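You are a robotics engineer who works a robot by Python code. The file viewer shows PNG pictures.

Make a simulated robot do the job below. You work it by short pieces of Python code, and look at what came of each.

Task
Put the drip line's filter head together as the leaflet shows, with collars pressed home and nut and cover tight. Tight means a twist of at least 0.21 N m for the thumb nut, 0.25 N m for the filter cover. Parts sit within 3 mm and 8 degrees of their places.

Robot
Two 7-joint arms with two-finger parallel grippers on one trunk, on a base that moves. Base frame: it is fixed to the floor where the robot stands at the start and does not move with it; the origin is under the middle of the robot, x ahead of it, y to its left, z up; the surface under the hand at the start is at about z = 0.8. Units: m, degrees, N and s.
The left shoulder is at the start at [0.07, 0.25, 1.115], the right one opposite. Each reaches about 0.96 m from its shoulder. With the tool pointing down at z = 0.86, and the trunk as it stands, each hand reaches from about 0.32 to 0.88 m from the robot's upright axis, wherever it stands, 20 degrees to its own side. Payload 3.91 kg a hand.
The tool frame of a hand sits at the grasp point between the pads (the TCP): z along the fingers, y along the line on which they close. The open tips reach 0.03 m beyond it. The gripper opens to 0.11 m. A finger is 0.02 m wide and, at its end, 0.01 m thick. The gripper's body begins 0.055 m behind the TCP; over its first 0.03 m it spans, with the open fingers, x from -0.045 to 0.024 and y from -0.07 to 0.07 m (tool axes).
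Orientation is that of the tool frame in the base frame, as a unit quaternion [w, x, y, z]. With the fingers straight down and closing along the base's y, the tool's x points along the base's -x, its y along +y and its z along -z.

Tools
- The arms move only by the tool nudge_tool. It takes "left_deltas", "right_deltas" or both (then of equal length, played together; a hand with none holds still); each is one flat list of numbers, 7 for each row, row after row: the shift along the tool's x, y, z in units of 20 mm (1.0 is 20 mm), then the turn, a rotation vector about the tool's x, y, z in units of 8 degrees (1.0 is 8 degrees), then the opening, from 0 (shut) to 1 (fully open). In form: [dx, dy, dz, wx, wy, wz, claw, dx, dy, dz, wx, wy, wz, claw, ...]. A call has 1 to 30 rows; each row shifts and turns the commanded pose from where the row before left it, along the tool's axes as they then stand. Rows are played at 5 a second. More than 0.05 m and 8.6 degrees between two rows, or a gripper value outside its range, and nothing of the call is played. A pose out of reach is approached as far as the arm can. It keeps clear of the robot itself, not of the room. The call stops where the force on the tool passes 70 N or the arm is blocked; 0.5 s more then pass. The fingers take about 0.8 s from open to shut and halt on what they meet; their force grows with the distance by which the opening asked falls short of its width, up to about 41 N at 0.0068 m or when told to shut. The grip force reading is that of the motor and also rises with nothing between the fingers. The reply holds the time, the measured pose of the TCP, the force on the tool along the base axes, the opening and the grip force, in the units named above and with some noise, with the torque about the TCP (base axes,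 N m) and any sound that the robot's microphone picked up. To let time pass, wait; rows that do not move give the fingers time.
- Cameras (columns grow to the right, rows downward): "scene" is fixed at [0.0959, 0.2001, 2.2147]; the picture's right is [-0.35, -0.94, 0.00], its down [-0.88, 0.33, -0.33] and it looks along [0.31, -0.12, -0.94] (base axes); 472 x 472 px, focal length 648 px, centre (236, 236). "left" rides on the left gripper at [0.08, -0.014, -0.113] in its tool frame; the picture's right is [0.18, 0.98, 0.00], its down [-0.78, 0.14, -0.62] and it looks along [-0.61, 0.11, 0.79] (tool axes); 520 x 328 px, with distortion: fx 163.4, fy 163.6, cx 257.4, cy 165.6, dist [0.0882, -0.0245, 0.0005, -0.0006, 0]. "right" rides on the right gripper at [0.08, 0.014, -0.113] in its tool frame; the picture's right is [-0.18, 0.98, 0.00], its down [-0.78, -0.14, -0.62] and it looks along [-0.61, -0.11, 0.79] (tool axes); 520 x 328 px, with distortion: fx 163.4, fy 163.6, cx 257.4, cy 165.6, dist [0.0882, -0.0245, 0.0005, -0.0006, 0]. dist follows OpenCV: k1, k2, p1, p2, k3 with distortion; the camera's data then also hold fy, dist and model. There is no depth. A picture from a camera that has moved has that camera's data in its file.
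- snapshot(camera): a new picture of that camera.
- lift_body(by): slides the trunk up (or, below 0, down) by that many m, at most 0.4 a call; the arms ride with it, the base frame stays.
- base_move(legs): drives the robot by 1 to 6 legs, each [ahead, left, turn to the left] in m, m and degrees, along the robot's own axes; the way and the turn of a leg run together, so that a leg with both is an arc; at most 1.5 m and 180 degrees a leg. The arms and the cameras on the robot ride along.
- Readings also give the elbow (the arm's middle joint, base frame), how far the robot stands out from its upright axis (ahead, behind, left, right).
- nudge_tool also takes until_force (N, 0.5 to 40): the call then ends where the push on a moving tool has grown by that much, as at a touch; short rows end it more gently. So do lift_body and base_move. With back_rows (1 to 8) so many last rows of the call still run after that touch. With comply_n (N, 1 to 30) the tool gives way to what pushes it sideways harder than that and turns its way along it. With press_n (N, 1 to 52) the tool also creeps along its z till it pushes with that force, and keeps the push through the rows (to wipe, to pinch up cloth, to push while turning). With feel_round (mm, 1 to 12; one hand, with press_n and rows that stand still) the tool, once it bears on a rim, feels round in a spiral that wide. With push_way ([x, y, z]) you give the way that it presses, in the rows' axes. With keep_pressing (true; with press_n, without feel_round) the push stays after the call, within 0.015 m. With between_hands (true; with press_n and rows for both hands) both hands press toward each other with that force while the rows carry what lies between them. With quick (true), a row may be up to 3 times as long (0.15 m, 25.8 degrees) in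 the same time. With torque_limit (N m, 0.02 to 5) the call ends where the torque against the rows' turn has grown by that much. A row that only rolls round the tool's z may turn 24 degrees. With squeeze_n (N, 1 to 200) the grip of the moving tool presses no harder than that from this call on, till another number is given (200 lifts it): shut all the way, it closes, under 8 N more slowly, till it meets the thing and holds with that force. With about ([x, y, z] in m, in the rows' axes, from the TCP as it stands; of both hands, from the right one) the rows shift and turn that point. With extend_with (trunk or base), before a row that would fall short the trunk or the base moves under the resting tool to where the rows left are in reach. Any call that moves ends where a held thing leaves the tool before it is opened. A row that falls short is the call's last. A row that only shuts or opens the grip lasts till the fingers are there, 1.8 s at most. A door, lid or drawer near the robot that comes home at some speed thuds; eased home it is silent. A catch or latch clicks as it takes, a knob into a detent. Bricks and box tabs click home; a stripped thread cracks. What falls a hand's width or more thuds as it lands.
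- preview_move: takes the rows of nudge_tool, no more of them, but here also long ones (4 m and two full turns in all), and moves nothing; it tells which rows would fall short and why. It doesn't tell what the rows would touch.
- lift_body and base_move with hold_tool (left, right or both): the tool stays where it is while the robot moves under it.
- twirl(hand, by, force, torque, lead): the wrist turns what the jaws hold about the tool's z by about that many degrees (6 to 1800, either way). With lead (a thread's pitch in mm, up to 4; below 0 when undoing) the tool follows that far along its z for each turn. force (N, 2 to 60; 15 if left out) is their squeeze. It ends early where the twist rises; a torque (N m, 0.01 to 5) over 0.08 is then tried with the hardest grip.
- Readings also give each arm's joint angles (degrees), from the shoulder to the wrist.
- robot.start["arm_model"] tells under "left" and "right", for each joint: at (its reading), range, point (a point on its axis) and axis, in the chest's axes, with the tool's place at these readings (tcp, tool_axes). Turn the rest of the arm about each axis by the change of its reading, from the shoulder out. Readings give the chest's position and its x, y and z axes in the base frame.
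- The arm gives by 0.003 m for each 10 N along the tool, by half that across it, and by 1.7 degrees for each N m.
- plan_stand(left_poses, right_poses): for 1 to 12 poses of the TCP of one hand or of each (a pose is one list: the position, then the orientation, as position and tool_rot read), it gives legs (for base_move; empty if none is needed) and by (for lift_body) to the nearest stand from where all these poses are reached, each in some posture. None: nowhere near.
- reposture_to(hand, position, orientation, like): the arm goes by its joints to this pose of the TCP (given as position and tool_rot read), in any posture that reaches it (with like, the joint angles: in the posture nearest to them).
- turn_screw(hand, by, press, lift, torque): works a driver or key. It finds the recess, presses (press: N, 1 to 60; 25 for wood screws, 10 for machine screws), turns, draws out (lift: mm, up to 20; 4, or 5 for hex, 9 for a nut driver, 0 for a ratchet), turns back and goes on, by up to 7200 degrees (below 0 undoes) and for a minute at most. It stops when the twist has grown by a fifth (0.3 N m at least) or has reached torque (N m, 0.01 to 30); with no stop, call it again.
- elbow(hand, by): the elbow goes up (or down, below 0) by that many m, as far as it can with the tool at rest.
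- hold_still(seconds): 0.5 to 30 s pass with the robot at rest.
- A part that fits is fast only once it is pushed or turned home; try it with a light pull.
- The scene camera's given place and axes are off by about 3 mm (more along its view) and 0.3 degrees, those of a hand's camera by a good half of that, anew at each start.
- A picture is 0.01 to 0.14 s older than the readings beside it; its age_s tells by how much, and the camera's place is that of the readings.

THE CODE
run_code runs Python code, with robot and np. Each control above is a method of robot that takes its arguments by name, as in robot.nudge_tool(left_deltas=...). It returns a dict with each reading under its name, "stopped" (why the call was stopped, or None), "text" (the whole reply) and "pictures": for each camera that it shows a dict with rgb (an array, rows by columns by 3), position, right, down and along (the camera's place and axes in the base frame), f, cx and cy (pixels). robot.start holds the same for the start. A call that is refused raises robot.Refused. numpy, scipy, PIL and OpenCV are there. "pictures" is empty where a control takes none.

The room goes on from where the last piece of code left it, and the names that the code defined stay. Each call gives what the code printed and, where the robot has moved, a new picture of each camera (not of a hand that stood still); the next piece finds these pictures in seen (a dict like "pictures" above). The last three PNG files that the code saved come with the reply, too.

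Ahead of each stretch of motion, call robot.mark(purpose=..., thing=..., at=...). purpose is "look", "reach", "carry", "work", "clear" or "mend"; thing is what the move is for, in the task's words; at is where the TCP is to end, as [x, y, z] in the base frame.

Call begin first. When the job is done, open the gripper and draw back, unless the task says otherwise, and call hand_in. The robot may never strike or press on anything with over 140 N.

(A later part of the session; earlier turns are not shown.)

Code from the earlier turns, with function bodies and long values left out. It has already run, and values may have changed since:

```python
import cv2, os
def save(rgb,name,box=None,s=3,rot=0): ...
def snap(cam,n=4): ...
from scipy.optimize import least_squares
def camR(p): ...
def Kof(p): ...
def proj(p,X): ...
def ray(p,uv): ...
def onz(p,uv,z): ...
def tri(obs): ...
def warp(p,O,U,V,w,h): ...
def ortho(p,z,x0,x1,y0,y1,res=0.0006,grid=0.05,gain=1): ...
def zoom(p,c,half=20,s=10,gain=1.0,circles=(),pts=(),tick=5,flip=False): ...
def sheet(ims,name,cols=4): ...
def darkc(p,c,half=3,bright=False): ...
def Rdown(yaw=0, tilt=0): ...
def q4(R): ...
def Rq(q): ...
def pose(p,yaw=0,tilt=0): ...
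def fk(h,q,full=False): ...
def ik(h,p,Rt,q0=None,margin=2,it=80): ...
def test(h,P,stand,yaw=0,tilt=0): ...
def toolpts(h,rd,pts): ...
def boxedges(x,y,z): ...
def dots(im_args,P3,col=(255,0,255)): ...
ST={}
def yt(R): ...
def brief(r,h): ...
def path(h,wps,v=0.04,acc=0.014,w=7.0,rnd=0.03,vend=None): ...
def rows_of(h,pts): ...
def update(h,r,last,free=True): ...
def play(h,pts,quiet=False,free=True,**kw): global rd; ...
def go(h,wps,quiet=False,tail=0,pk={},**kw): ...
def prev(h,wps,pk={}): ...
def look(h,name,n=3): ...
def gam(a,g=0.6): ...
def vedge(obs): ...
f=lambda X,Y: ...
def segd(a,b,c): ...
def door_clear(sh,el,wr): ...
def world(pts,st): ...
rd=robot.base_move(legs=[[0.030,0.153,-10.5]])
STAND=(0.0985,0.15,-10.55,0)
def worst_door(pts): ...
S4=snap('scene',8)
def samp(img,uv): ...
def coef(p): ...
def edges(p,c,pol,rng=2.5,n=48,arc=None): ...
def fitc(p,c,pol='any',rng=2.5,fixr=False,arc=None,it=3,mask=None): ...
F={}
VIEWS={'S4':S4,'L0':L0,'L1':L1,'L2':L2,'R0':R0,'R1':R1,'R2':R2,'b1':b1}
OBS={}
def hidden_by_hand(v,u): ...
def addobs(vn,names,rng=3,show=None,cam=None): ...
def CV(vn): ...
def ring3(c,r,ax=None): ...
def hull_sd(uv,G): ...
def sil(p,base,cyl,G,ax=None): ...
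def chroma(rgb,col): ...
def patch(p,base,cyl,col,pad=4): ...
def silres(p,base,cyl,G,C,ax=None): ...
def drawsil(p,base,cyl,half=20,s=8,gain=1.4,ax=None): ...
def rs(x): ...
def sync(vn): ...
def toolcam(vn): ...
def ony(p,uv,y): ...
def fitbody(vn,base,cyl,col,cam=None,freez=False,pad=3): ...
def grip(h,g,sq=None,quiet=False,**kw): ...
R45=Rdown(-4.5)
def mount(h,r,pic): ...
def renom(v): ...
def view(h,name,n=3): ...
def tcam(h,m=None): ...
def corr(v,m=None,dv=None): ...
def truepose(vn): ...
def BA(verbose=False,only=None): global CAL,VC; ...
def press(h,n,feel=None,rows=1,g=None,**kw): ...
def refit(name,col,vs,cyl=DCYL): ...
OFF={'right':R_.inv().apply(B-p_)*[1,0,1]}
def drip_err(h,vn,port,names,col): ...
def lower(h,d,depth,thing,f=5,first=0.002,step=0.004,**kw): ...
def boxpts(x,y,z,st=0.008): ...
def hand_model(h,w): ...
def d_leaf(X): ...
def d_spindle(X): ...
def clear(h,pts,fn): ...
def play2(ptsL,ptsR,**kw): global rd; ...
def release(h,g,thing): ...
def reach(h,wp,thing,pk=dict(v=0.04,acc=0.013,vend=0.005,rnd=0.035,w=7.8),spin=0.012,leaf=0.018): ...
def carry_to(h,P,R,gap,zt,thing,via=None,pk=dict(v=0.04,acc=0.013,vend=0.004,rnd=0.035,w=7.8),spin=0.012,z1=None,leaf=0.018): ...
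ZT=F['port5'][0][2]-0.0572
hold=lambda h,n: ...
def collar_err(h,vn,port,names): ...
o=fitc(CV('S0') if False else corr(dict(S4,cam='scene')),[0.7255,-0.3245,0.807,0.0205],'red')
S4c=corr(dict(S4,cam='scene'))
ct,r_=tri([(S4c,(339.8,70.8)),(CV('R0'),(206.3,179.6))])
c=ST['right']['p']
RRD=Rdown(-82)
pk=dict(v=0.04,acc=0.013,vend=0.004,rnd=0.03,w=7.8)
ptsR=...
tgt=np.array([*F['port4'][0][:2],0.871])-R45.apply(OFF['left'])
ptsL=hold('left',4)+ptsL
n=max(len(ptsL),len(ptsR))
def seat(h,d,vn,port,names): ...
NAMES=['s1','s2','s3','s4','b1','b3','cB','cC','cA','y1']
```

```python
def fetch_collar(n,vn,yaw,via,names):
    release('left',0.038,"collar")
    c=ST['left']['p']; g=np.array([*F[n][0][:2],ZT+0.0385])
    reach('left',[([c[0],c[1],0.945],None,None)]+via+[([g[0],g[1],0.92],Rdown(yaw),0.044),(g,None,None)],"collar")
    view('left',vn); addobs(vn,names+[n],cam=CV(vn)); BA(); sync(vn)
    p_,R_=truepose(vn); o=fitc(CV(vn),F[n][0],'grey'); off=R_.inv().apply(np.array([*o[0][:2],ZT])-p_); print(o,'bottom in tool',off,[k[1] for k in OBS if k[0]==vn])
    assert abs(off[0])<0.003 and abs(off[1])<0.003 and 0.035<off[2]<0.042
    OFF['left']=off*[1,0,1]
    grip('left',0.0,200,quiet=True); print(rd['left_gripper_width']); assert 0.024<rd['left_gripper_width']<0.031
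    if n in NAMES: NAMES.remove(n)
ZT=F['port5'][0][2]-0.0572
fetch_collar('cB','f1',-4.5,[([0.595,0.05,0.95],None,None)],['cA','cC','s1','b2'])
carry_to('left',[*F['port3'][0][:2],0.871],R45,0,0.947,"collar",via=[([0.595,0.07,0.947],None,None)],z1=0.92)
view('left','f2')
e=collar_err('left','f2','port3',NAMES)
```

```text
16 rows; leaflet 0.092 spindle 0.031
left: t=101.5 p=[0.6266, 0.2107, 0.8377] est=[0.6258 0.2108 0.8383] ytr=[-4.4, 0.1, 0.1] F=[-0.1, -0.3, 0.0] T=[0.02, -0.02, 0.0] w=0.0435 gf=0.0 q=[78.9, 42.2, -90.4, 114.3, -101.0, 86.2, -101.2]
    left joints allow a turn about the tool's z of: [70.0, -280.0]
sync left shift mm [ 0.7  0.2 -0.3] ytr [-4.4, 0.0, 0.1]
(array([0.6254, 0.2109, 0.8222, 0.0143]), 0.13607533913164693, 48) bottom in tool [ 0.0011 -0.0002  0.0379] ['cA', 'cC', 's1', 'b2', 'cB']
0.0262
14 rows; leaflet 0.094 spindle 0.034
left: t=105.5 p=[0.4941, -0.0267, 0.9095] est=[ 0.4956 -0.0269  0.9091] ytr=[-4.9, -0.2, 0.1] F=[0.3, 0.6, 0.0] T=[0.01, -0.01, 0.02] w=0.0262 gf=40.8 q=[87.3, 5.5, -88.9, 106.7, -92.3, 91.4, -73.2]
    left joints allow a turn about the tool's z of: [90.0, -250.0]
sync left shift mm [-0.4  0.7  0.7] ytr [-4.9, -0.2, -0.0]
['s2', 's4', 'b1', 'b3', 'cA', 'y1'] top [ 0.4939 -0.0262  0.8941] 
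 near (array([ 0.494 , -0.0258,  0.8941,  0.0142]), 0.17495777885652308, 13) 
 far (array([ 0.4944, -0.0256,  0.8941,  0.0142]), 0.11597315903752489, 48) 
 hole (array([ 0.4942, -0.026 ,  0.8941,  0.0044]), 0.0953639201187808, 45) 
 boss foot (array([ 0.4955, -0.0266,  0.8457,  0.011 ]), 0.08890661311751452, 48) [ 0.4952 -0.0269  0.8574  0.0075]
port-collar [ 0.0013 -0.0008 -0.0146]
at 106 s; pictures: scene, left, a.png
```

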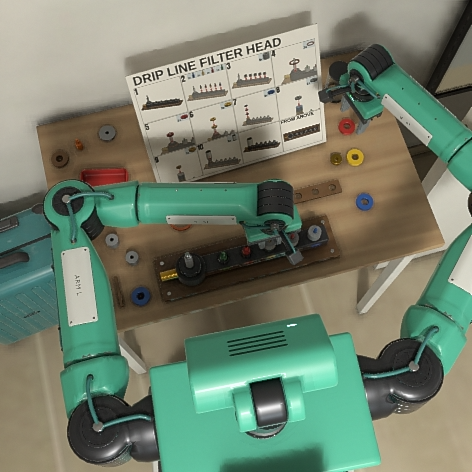

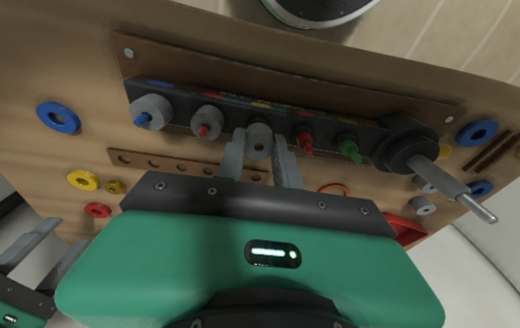

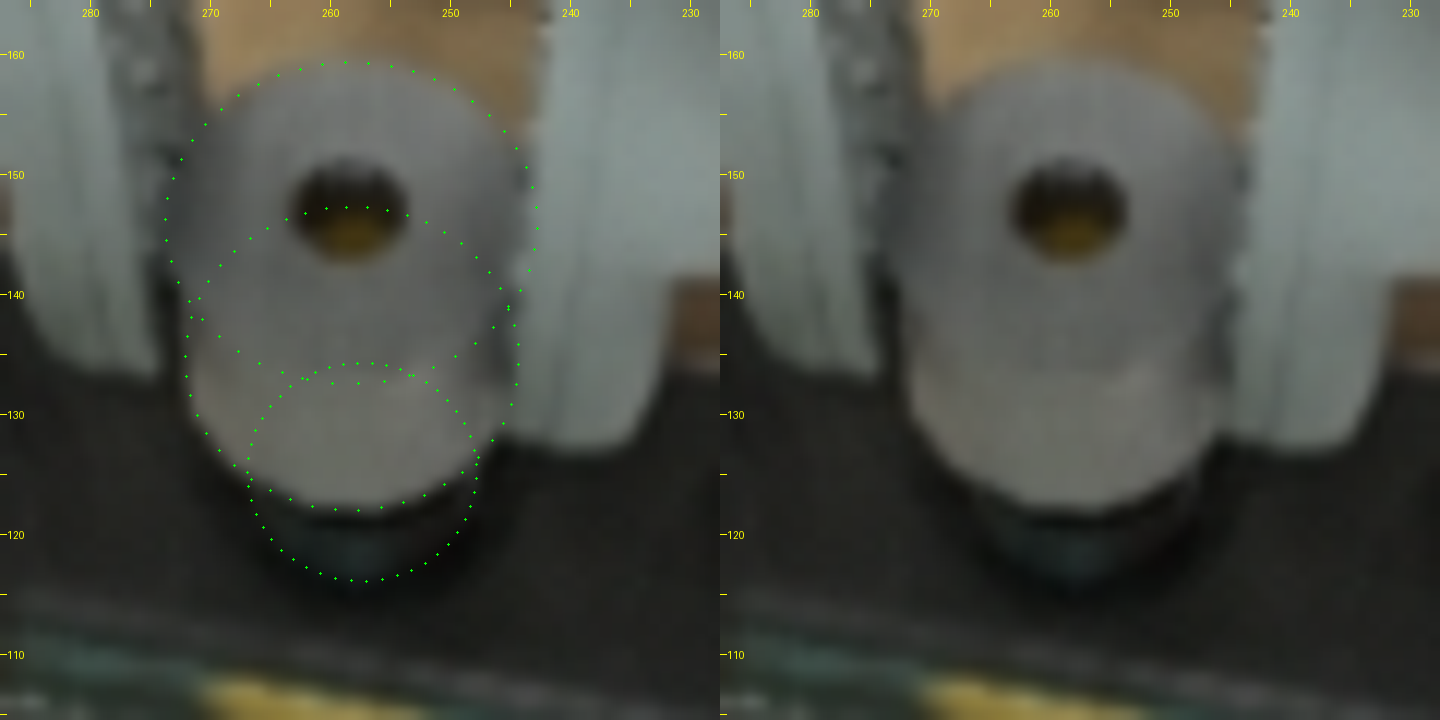

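```python
ok=seat('left',[0.0011,-0.0009],'f3','port3',NAMES); print(ok)
os.replace('a.png','b.png')
if ok:
    fetch_collar('cC','h1',-4.5,[([0.595,0.07,0.95],None,None),([0.595,0.19,0.94],None,None)],['cA','s1','s2','b2','b3','y2'])
    carry_to('left',[*F['port2'][0][:2],0.871],R45,0,0.947,"collar",via=[([0.595,0.19,0.94],None,None),([0.585,0.075,0.947],None,None)],z1=0.91)
    view('left','h2')
    e=collar_err('left','h2','port2',NAMES)
```

```text
left: t=108.4 p=[0.4952, -0.0271, 0.8888] est=[ 0.4952 -0.0271  0.8888] ytr=[-4.9, -0.2, 0.1] F=[-0.9, -1.2, 1.0] T=[0.02, 0.01, -0.02] w=0.0262 gf=40.9 q=[85.7, 5.5, -90.7, 106.3, -94.5, 90.0, -73.5]
    left joints allow a turn about the tool's z of: [90.0, -250.0] | heard: snap | stopped in row 10 (left hand): the force on the tool changed by as much as was asked; the commanded pose now lies on the row's line, as far along as the tool got
went down 0.0211
sync left shift mm [ 0.6 -0.2 -0.9] ytr [-4.9, -0.2, 0.0]
bottom at [ 0.4945 -0.0272  0.85  ] [ 0.4952 -0.0269  0.8574  0.0075]
True
16 rows; leaflet 0.134 spindle 0.061
left: t=113.0 p=[0.5882, 0.2664, 0.8378] est=[0.5885 0.2661 0.8383] ytr=[-4.5, 0.0, 0.0] F=[0.0, -0.3, -0.6] T=[-0.02, -0.02, -0.01] w=0.0441 gf=0.1 q=[78.8, 51.8, -90.8, 124.2, -101.4, 86.0, -101.1]
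    left joints allow a turn about the tool's z of: [70.0, -280.0]
sync left shift mm [ 0.1  1.1 -0.4] ytr [-4.5, -0.0, 0.1]
(array([0.5885, 0.266 , 0.8221, 0.0143]), 0.11977288422609783, 48) bottom in tool [-0.0001 -0.0013  0.0379] ['s1', 'b2', 'b3', 'y2', 'cC']
0.0274
14 rows; leaflet 0.138 spindle 0.06
left: t=117.8 p=[0.4997, 0.0232, 0.9075] est=[0.4999 0.0243 0.9084] ytr=[-4.5, 0.1, -0.2] F=[-1.3, -0.3, -0.3] T=[0.02, 0.01, 0.02] w=0.0274 gf=40.4 q=[87.0, 12.7, -88.7, 113.8, -92.8, 91.5, -72.9]
    left joints allow a turn about the tool's z of: [90.0, -250.0]
sync left shift mm [ 0.2 -1.   0.4] ytr [-4.5, 0.1, -0.2]
['s2', 's4', 'b1', 'b3', 'cA', 'y1'] top [0.5003 0.0231 0.8931] 
 near (array([0.4997, 0.0233, 0.8931, 0.0142]), 0.09104330812976896, 12) 
 far (array([0.4996, 0.0233, 0.8931, 0.0142]), 0.12015267135433687, 48) 
 hole (array([0.4997, 0.0235, 0.8931, 0.0043]), 0.10751803680313521, 43) 
 boss foot (array([0.5004, 0.0249, 0.8457, 0.011 ]), 0.1610542924409772, 44) [0.5001 0.0248 0.8574 0.0075]
port-collar [-0.0001  0.0017 -0.0135]
at 118 s; pictures: scene, left, b.png, a.png
```

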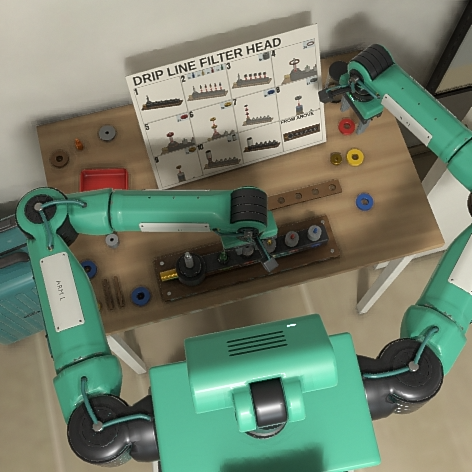

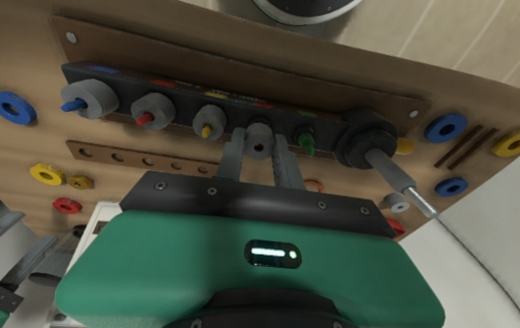

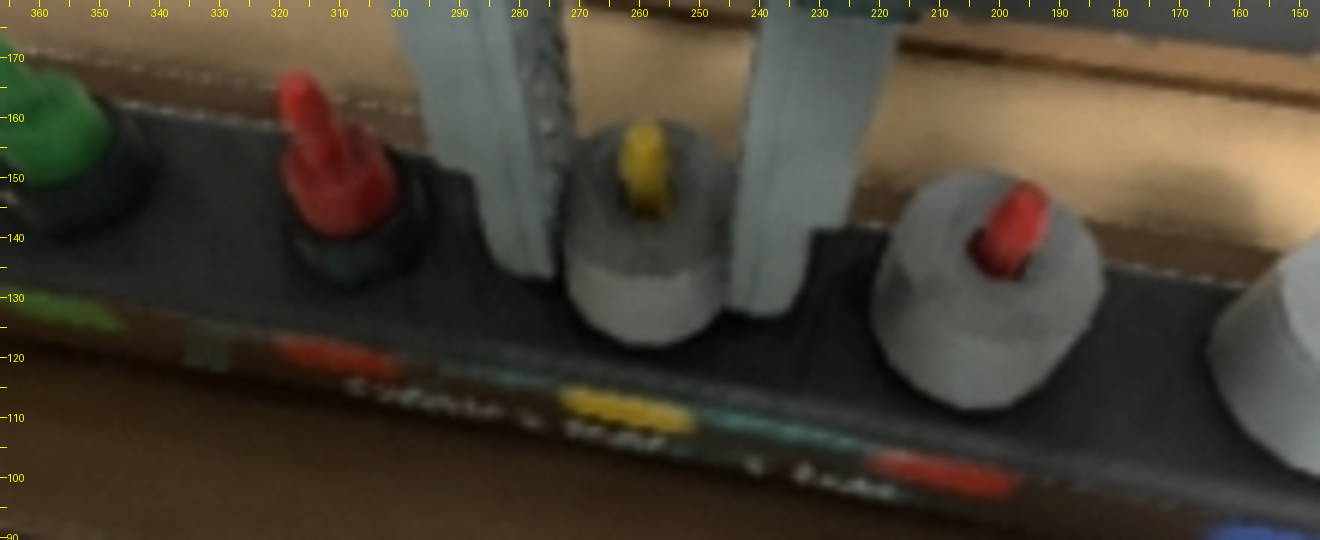

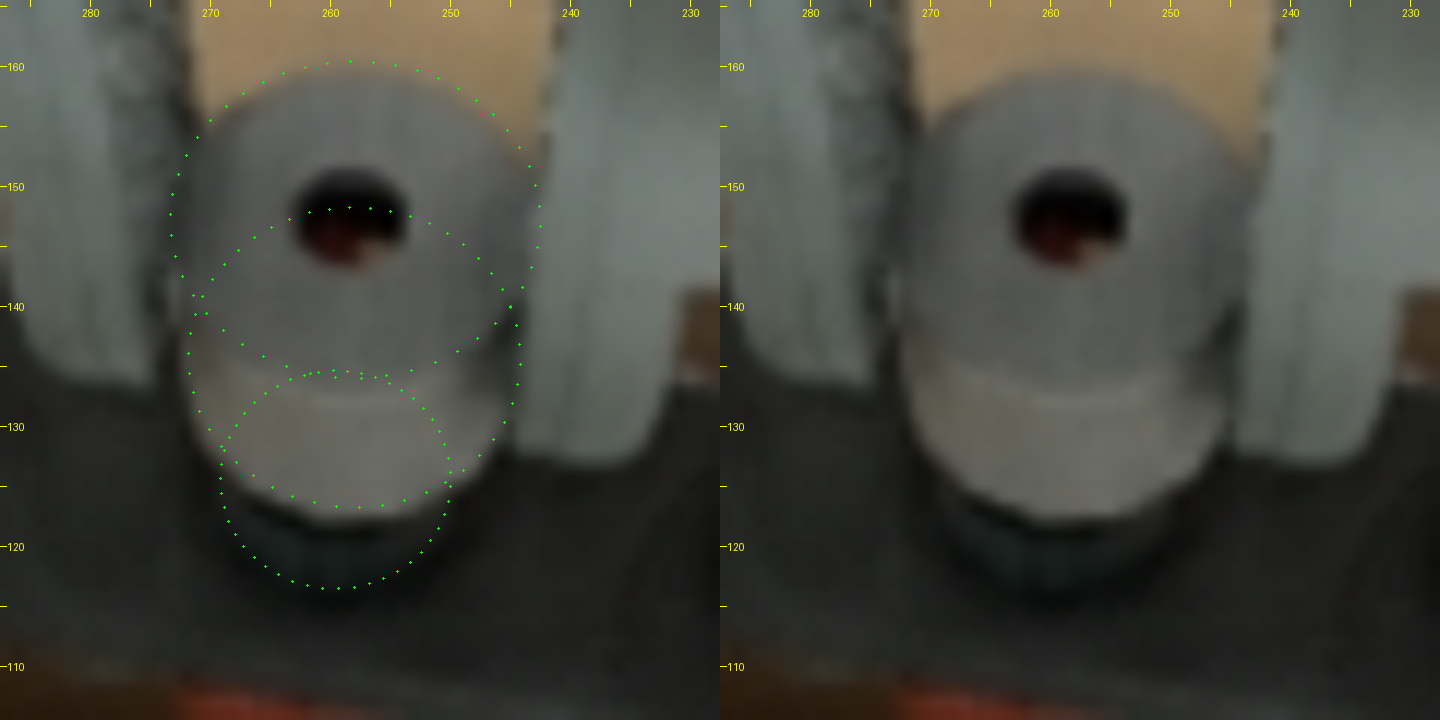

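```python
ok=seat('left',[0.0005,0.0014],'h3','port2',NAMES); print(ok)
os.replace('a.png','b.png')
if ok: fetch_collar('cA','i1',-4.5,[([0.59,0.08,0.95],None,None)],['s1','b2','b3','y2'])
ims=[]
for vn in ('g3','g5','q2','q3','y2v','r4'):
    ims.append(zoom(CV(vn),[0.5115,0.151,0.9],(66,52),4,1.7,circles=[(0.5118,0.1515,0.868,0.0225),(0.5118,0.1515,0.857,0.031),(0.5118,0.1515,0.868,0.007),(0.5118,0.1515,0.947,0.003)],flip=True))
sheet(ims,'a.png',3)
```

```text
left: t=120.6 p=[0.5005, 0.0246, 0.889] est=[0.5005 0.0246 0.889 ] ytr=[-4.6, 0.1, 0.0] F=[-3.6, -0.7, 1.2] T=[0.13, -0.01, -0.02] w=0.0274 gf=40.6 q=[85.4, 12.9, -90.5, 113.7, -95.0, 90.4, -73.1]
    left joints allow a turn about the tool's z of: [90.0, -250.0] | heard: snap | stopped in row 10 (left hand): the force on the tool changed by as much as was asked; the commanded pose now lies on the row's line, as far along as the tool got
went down 0.0198
sync left shift mm [-0.1  0.  -0.9] ytr [-4.5, 0.1, -0.0]
bottom at [0.5006 0.0246 0.8502] [0.5001 0.0249 0.8574 0.0075]
True
15 rows; leaflet 0.11 spindle 0.059
left: t=124.8 p=[0.6425, 0.2959, 0.8365] est=[0.6436 0.2957 0.8379] ytr=[-4.1, 0.1, -0.2] F=[-0.1, 0.3, -0.4] T=[0.0, -0.02, -0.03] w=0.0441 gf=0.1 q=[78.0, 54.2, -88.8, 116.2, -100.4, 85.1, -111.3]
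    left joints allow a turn about the tool's z of: [60.0, -280.0]
sync left shift mm [-0.4  0.7 -1. ] ytr [-4.2, 0.2, -0.2]
(array([0.6442, 0.2955, 0.8223, 0.0143]), 0.11143098167308427, 48) bottom in tool [-0.0009 -0.0006  0.0368] ['b2', 'cA']
0.0275
at 125 s; pictures: scene, left, b.png, a.png
```

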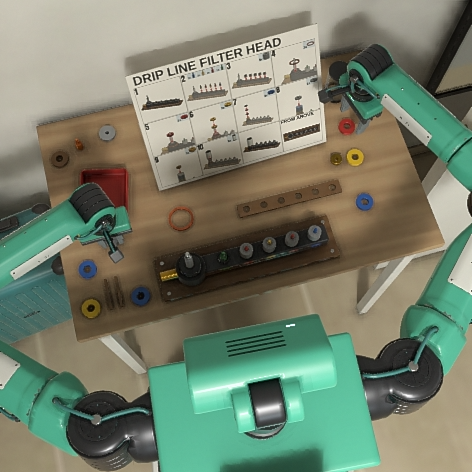

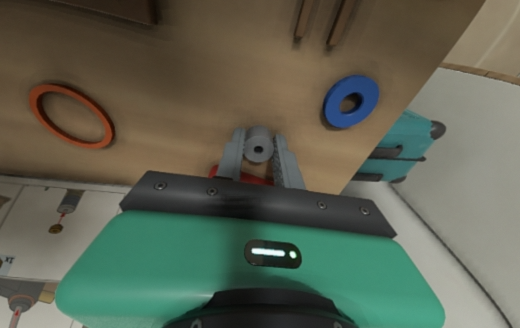

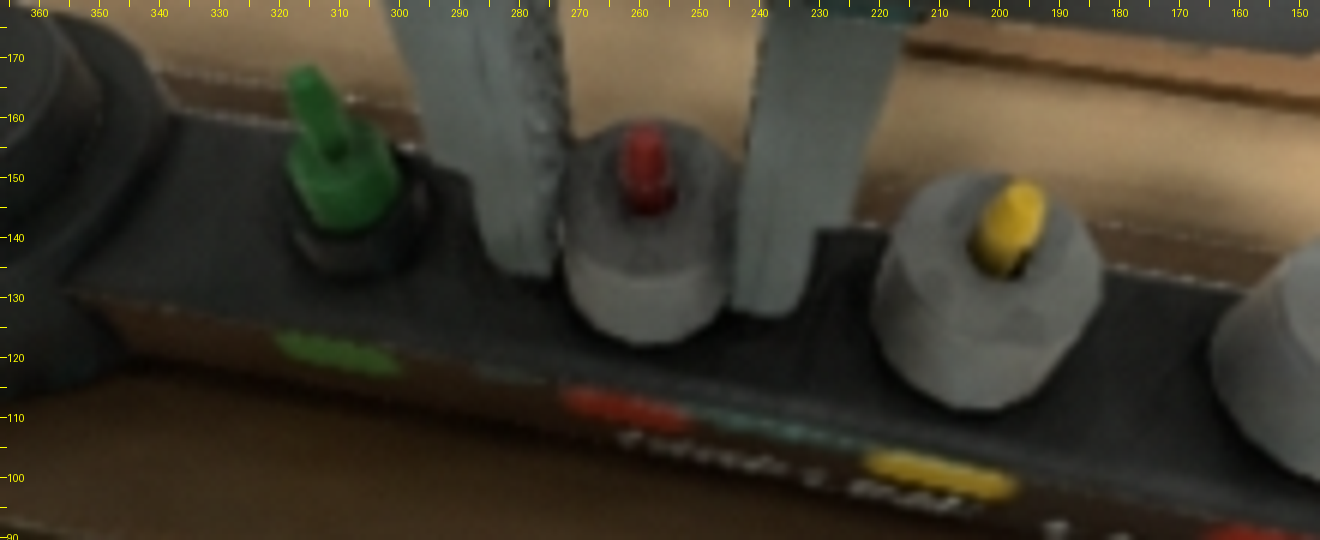

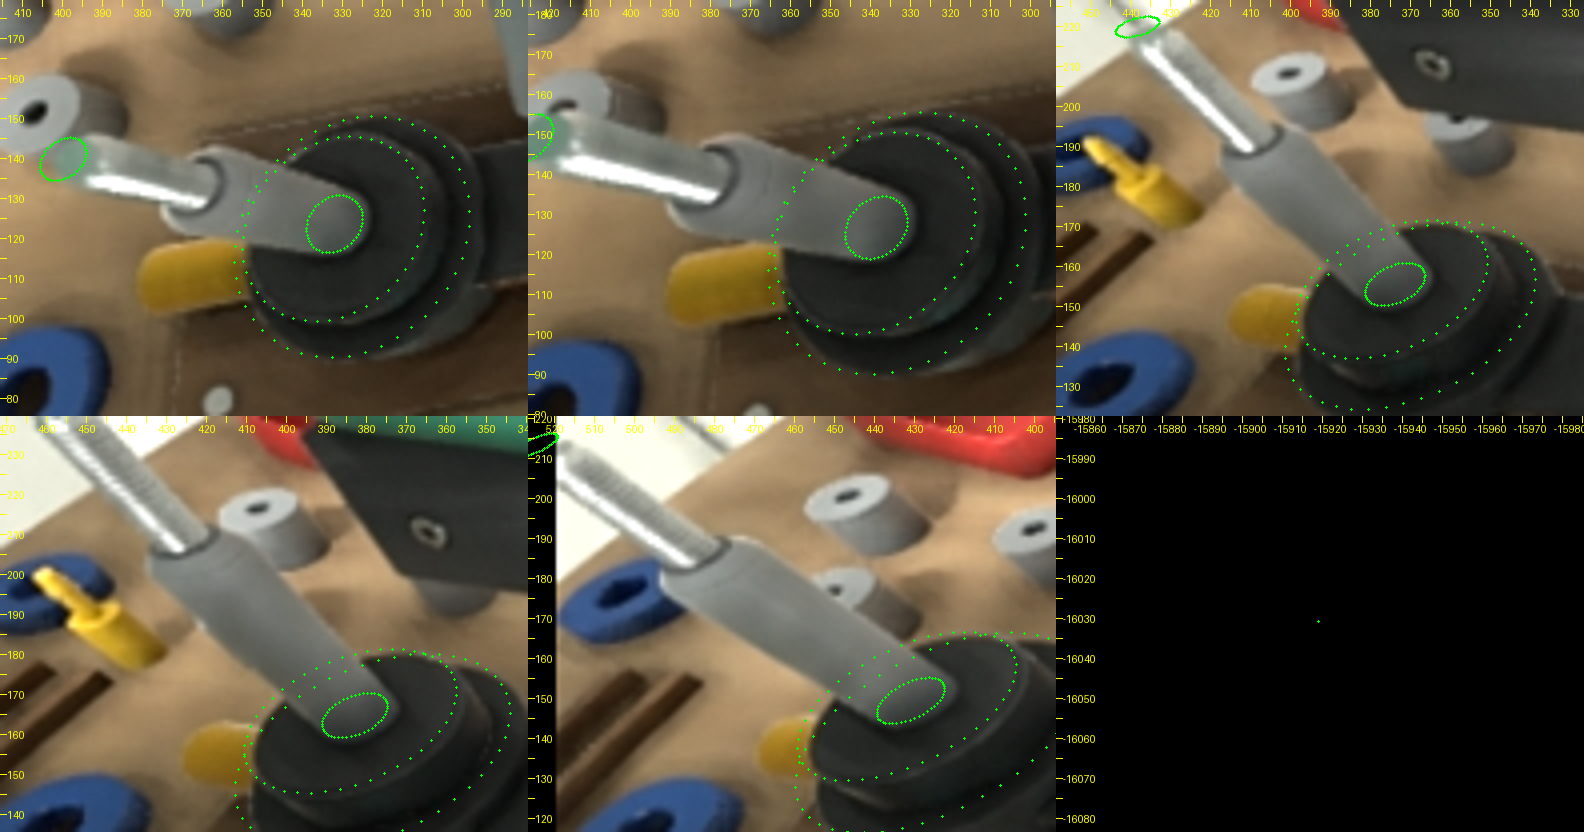

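```python
SP=np.array([0.512,0.151])
R1_=Rdown(-38); tgt=np.array([*F['port1'][0][:2],0.85])-R1_.apply(OFF['left']); print(clear('left',[(tgt,R1_,0.04)],d_spindle),np.round(test('left',tgt,STAND,-38)[0]))
carry_to('left',[*F['port1'][0][:2],0.871],R1_,0,0.947,"collar",via=[([0.595,0.10,0.947],Rdown(-30),None)],z1=0.91)
view('left','i2')
NAMES=['s1','s2','s3','s4','b1','b2','b3','y2','y1']
e=collar_err('left','i2','port1',NAMES)
```

```text
{'body': 0.009, 'fing': 0.03, 'wrist': 0.06, 'cam': 0.083, 'j6': 0.085} [  96.   19. -102.  119.  -90.   78. -108.]
14 rows; leaflet 0.114 spindle 0.017
left: t=128.8 p=[0.5041, 0.0754, 0.9077] est=[0.5043 0.0766 0.9078] ytr=[-38.3, 0.0, 0.3] F=[-0.3, 1.4, -0.4] T=[0.02, -0.04, 0.01] w=0.0275 gf=40.5 q=[86.9, 20.5, -88.0, 120.6, -92.3, 92.4, -107.7]
    left joints allow a turn about the tool's z of: [60.0, -280.0]
sync left shift mm [-0.5  0.2  0.4] ytr [-38.2, -0.1, 0.2]
['s1', 's2', 's4'] top [0.5046 0.0763 0.8936] 
 near (array([0.504 , 0.0789, 0.8936, 0.0142]), 0.21536681941656832, 11) 
 far (array([0.5047, 0.0765, 0.8936, 0.0142]), 0.14720000730960978, 48) 
 hole (array([0.5048, 0.0763, 0.8936, 0.0043]), 0.074505596977891, 48) 
 boss foot (array([0.5047, 0.0791, 0.8458, 0.011 ]), 0.1789482141333243, 18) [0.5051 0.0765 0.8575 0.0075]
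port-collar [ 0.0004  0.0002 -0.0139]
at 129 s; pictures: scene, left, a.png
```

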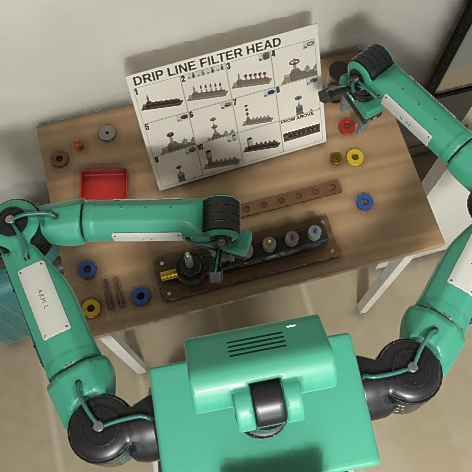

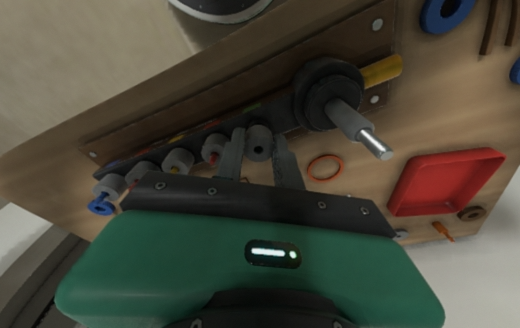

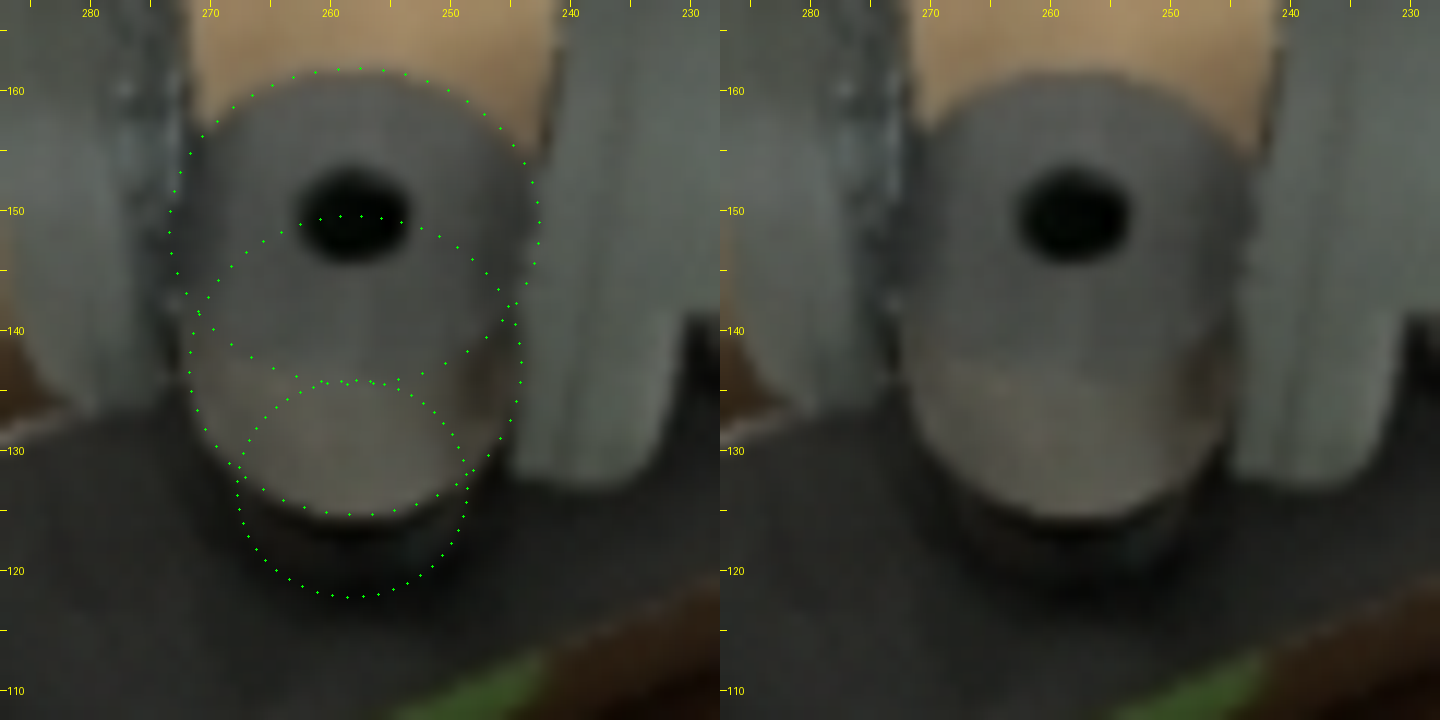

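```python
ok=seat('left',[0.0004,0.0002],'i3','port1',NAMES); print(ok)
os.replace('a.png','b.png')
def multifit(views,c,pol='any',rng=2.0,arcf=None,fix=(),it=3):
    c=np.array(c,float); qs=[CV(v) if isinstance(v,str) else v for v in views]
    for i in range(it):
        D=[]
        for q in qs:
            a=np.degrees(np.arctan2(*(q['position']-c[:3])[1::-1]))
            uv,g=edges(q,c,pol,rng if i==0 else 1.3,arc=None if arcf is None else (a+arcf[0],a+arcf[1]))
            if len(uv)>4: D.append((q['position'],np.array([ray(q,u) for u in uv]),np.linalg.norm(q['position']-c[:3])/q['f']))
        free=[k for k in range(4) if k not in fix]
        def res(y):
            v=c.copy(); v[free]=y
            return np.concatenate([(np.linalg.norm((o+d*((v[2]-o[2])/d[:,2])[:,None])[:,:2]-v[:2],axis=1)-v[3])/px for o,d,px in D])
        o=least_squares(res,c[free],loss='cauchy',f_scale=0.35,x_scale=1e-3); c[free]=o.x
    e=res(o.x); print(c,'med',np.median(abs(e)).round(2),'inl',(abs(e)<0.6).sum(),'/',len(e)); return c
vs=['g3','g4','g5','q2','q3','h2','h3','i2','i3','f2','y2v']
postb=multifit(vs,[0.512,0.151,0.865,0.007],'bright',arcf=(-70,70))
boss=multifit(vs,[0.512,0.151,0.865,0.023],'any',arcf=(-100,100))
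shelf=multifit(vs,[0.512,0.151,0.851,0.031],'any',arcf=(-80,80))
top=multifit(['g3','g4','g5','i2','i3'],[0.512,0.151,0.9455,0.003],'any',rng=3)
ringo=multifit(['i1','d1','q1','L0','L1','g1','b3','r2'],[0.643,0.131,0.804,0.029],'red',arcf=(110,250))
ringb=multifit(['i1','d1','q1','L0','L1','g1','b3','r2'],[0.643,0.131,0.8,0.029],'red',arcf=(-70,70))
ringi=multifit(['i1','d1','q1','L0','L1','g1','b3','r2'],[0.643,0.131,0.804,0.024],'-red',arcf=(-70,70))
ims=[zoom(CV(vn),[0.5115,0.151,0.9],(66,52),6,1.9,circles=[postb,boss,shelf,top],flip=True) for vn in ('g4','i3')]
ims+=[zoom(CV(vn),ringo[:3],(66,52),6,1.4,circles=[ringo,ringb,ringi],flip=True) for vn in ('i1','d1')]
sheet(ims,'a.png',2)
```

```text
left: t=131.5 p=[0.5048, 0.0757, 0.8858] est=[0.5048 0.0757 0.8858] ytr=[-38.3, 0.1, -0.2] F=[-1.9, -2.2, 1.4] T=[-0.09, 0.04, -0.01] w=0.0275 gf=40.9 q=[85.0, 20.9, -89.7, 120.4, -95.0, 90.8, -108.2]
    left joints allow a turn about the tool's z of: [60.0, -280.0] | heard: snap | stopped in row 10 (left hand): the force on the tool changed by as much as was asked; the commanded pose now lies on the row's line, as far along as the tool got
went down 0.0224
sync left shift mm [-0.7  1.3  0.9] ytr [-38.3, 0.1, -0.2]
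bottom at [0.5048 0.0763 0.8499] [0.505  0.0765 0.8575 0.0075]
True
[0.5122 0.1511 0.8669 0.0081] med 0.1 inl 524 / 527
[0.5123 0.1512 0.8655 0.0237] med 0.18 inl 384 / 440
[0.5119 0.1497 0.8536 0.0325] med 0.33 inl 312 / 393
[0.5123 0.1512 0.9451 0.003 ] med 0.13 inl 192 / 207
[0.6442 0.1308 0.8044 0.0292] med 0.16 inl 340 / 345
[0.644  0.1312 0.8001 0.0287] med 0.11 inl 372 / 372
[0.6442 0.1308 0.8041 0.0235] med 0.16 inl 369 / 369
at 132 s; pictures: scene, left, b.png, a.png
```

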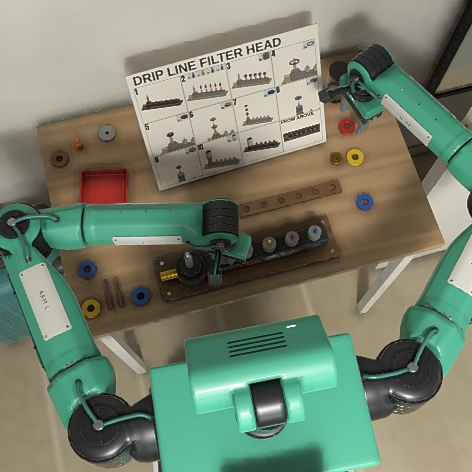

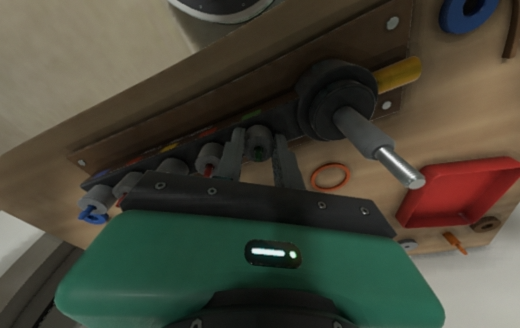

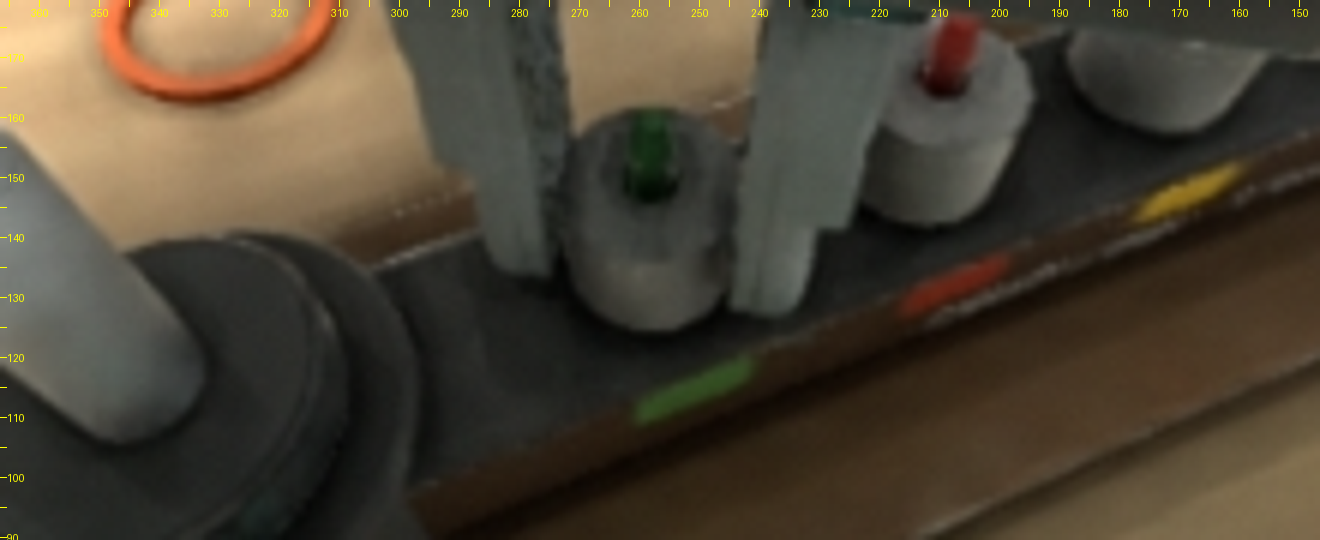

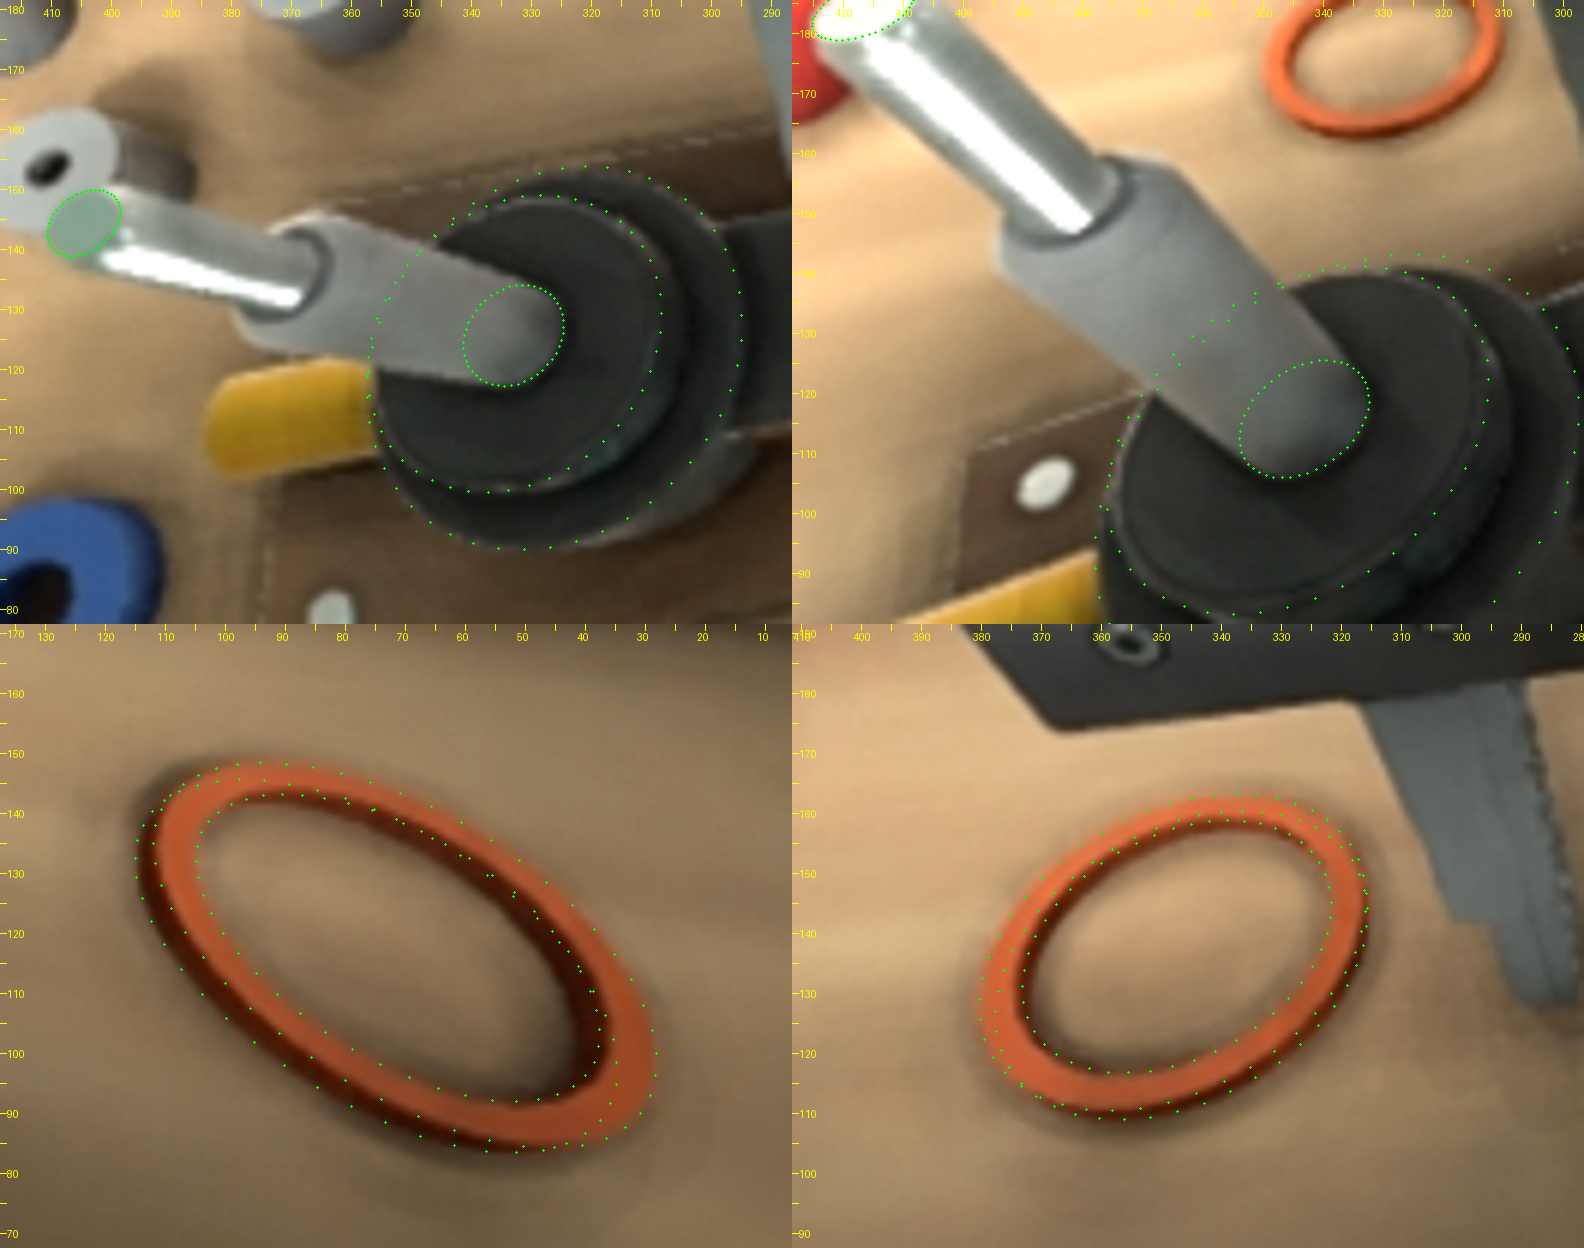

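```python
SP=np.array([0.5123,0.1512]); ZT=0.8002
F['post']=([*map(float,postb[:3]),0.0081],'bright'); F['stud']=([*map(float,top[:3]),0.003],'any')
release('left',0.037,"collar")
c=ST['left']['p']; g=np.array([0.6441,0.131,ZT+0.03+0.005])
reach('left',[([c[0],c[1],0.942],None,None),([0.585,0.10,0.94],Rdown(-25),0.045),([g[0],g[1],0.90],R45,0.072),(g,None,None)],"sealing ring",spin=0.007)
view('left','k1'); addobs('k1',['b2','s1','b3'],cam=CV('k1')); BA(); sync('k1')
def flat_in_tool(h,vn,c,pol,arcs=((-50,50),(130,230))):
    q=CV(vn); p_,R_=truepose(vn); a=np.degrees(np.arctan2(*(q['position']-np.array(c[:3]))[1::-1]))
    o=fitc(q,c,pol,rng=3,fixr=True,arc=(a+110,a+250)); print('fit',o,'in tool',R_.inv().apply(o[0][:3]-p_)); return o[0],R_.inv().apply(o[0][:3]-p_)
rc,off=flat_in_tool('left','k1',[0.6441,0.131,0.8043,0.0291],'red')
sheet([zoom(CV('k1'),rc[:3],(66,45),8,1.4,circles=[rc],flip=True)],'a.png')
```

```text
12 rows; leaflet 0.066 spindle 0.01
left: t=135.0 p=[0.6433, 0.1327, 0.8332] est=[0.6438 0.1316 0.8345] ytr=[-4.4, -0.4, 0.2] F=[0.5, -0.2, 0.4] T=[0.05, -0.01, -0.01] w=0.0724 gf=0.1 q=[81.2, 30.3, -91.5, 104.9, -98.9, 86.4, -98.8]
    left joints allow a turn about the tool's z of: [70.0, -280.0]
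sync left shift mm [ 0.4  0.6 -0.5] ytr [-4.3, -0.3, 0.3]
fit (array([0.6436, 0.1311, 0.8043, 0.0291]), 0.11576095936652225, 48) in tool [ 0.0004 -0.0012  0.0298]
at 135 s; pictures: scene, left, a.png
```

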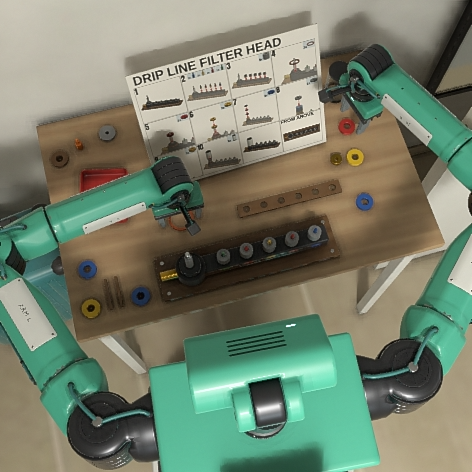

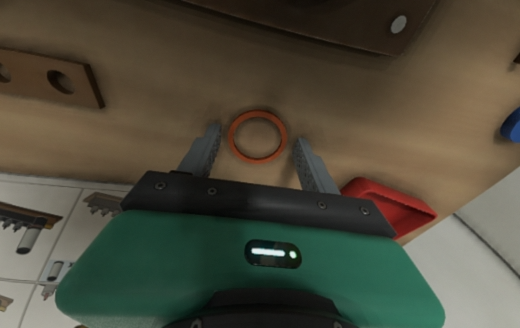

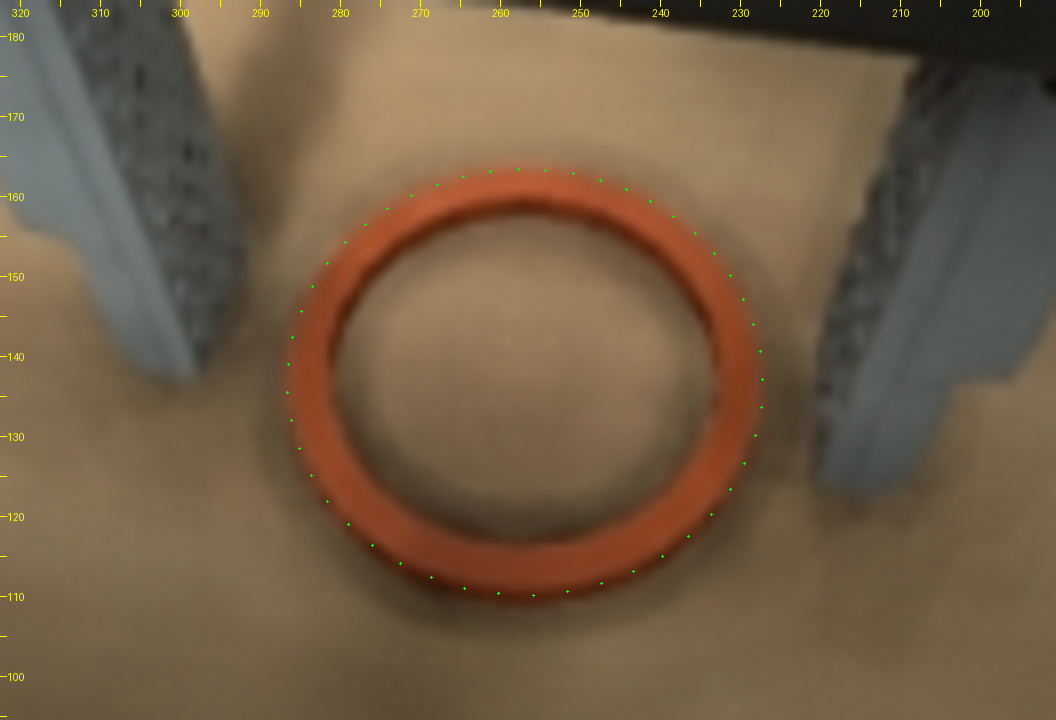

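```python
c=ST['left']['p']; d=np.array([rc[0]-c[0],rc[1]-c[1],0])
robot.mark(purpose="reach",thing="sealing ring",at=[float(a) for a in c+d+[0,0,-0.004]])
play('left',[(c+d+[0,0,-z],R45,0.068) for z in (0.002,0.0035,0.005,0.0065)],until_force=2.5)
view('left','k2'); addobs('k2',['s1'],cam=CV('k2')); BA(); sync('k2'); print(ST['left']['p'])
rc,off=flat_in_tool('left','k2',[0.6441,0.131,0.8043,0.0291],'red')
```

```text
left: t=136.5 p=[0.6435, 0.1312, 0.8298] est=[0.6435 0.1312 0.8298] ytr=[-4.2, 0.2, 0.1] F=[-0.4, 0.0, 0.5] T=[-0.01, -0.01, 0.02] w=0.0684 gf=0.1 q=[80.9, 30.3, -91.7, 105.1, -99.7, 85.9, -98.4]
    left joints allow a turn about the tool's z of: [70.0, -280.0] | stopped in row 4 (left hand): the force on the tool changed by as much as was asked; the commanded pose now lies on the row's line, as far along as the tool got
sync left shift mm [0.  0.1 0.4] ytr [-4.3, 0.2, 0.1]
[0.6435 0.1313 0.8302]
fit (array([0.6439, 0.1311, 0.8043, 0.0291]), 0.10733518558963871, 48) in tool [-0.0003 -0.0002  0.0259]
at 137 s; pictures: scene, left
```

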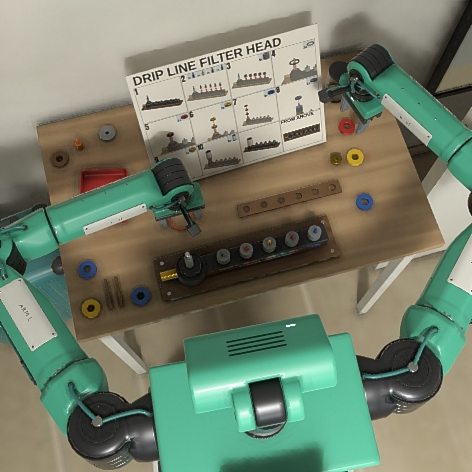

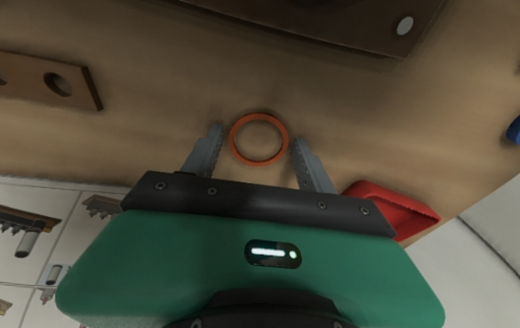

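```python
s=ST['left']; play('left',[(s['p']+[0,0,0.0003],s['R'],0.068),(s['p']+[0,0,0.0003],s['R'],0.0)],squeeze_n=15)
assert 0.053<rd['left_gripper_width']<0.06
OFF['left']=np.array([off[0],0,0.0303])
def over_spindle(h,R,zb,thing,via=None,z1=0.93,zt=0.992,pk=dict(v=0.04,acc=0.013,vend=0.004,rnd=0.022,w=7.8)):
    tgt=np.array([*SP,zb])-R.apply(OFF[h]); c=ST[h]['p']; u=(via[-1][0][:2] if via else c[:2])-tgt[:2]; u=u/np.linalg.norm(u)
    wp=[([c[0],c[1],z1],None,None)]+(via or [])+[([*(tgt[:2]+u*0.05),zt],R,None),([tgt[0],tgt[1],zt+0.002],R,None),(tgt,None,None)]
    pts=path(h,wp,**pk); w=rd[h+'_gripper_width']; chk=[(a,b,w) for a,b,_ in pts]
    print(len(pts),'rows; leaflet',min(clear(h,chk,d_leaf).values()))
    assert min(clear(h,chk,d_leaf).values())>0.015
    if h=='right': assert worst_door(pts)>0.095
    robot.mark(purpose="carry",thing=thing,at=[float(a) for a in tgt]); return pts
pts=over_spindle('left',R45,0.873,"sealing ring")
for a,b,_ in pts: print(((a-[*SP,0.03])*1e3).round(0),end=' ')
play('left',pts)
view('left','k3'); addobs('k3',['s1','s2','s4','b2','b3','y2','b1'],cam=CV('k3')); BA(); sync('k3'); print([k[1] for k in OBS if k[0]=='k3'])
p_,R_=truepose('k3'); q=CV('k3'); T0=p_+R_.apply(OFF['left'])+[0,0,0.004]
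o=fitc(q,[*T0,0.0237],'-red',arc=(130,230),fixr=True); o2=fitc(q,[*T0,0.0291],'red',arc=(-45,45),fixr=True); print(T0,o,o2,fitc(q,F['post'][0],'bright',arc=(110,250),fixr=True),SP)
sheet([zoom(q,T0,(50,45),9,1.8,circles=[o[0],boss,postb],flip=True)],'a.png')
```

```text
left: t=138.1 p=[0.6452, 0.1314, 0.8304] est=[0.6439 0.1313 0.8305] ytr=[-4.4, 0.2, -0.1] F=[0.0, 0.9, 3.2] T=[0.09, -0.04, -0.02] w=0.0571 gf=11.5 q=[80.8, 30.3, -91.6, 105.0, -99.7, 85.9, -98.5]
    left joints allow a turn about the tool's z of: [70.0, -280.0]
12 rows; leaflet 0.066
[132. -20. 810.] [132. -20. 832.] [132. -20. 867.] [124. -19. 903.] [ 95. -14. 928.] [ 63. -10. 951.] [ 27.  -4. 963.] [  1.  -0. 950.] [ -0.   0. 916.] [ -0.   0. 892.] [ -0.   0. 877.] [ -0.   0. 873.] left: t=140.8 p=[0.5117, 0.1502, 0.9034] est=[0.5119 0.1509 0.9033] ytr=[-4.6, 0.1, 0.0] F=[0.1, 0.3, 0.6] T=[0.0, 0.01, 0.02] w=0.0571 gf=12.2 q=[86.1, 32.5, -88.4, 128.2, -93.2, 91.6, -78.4]
    left joints allow a turn about the tool's z of: [90.0, -250.0]
sync left shift mm [-0.2 -0.2  0.3] ytr [-4.6, 0.0, -0.0]
['s2', 'b2', 'b3', 'y2']
[0.5121 0.1507 0.8773] (array([0.513 , 0.1506, 0.8773, 0.0237]), 0.18222384056792676, 42) (array([0.5117, 0.1507, 0.8773, 0.0291]), 0.1333153028151463, 27) (array([0.5123, 0.151 , 0.8669, 0.0081]), 0.09489866400827043, 48) [0.5123 0.1512]
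at 141 s; pictures: scene, left, a.png
```

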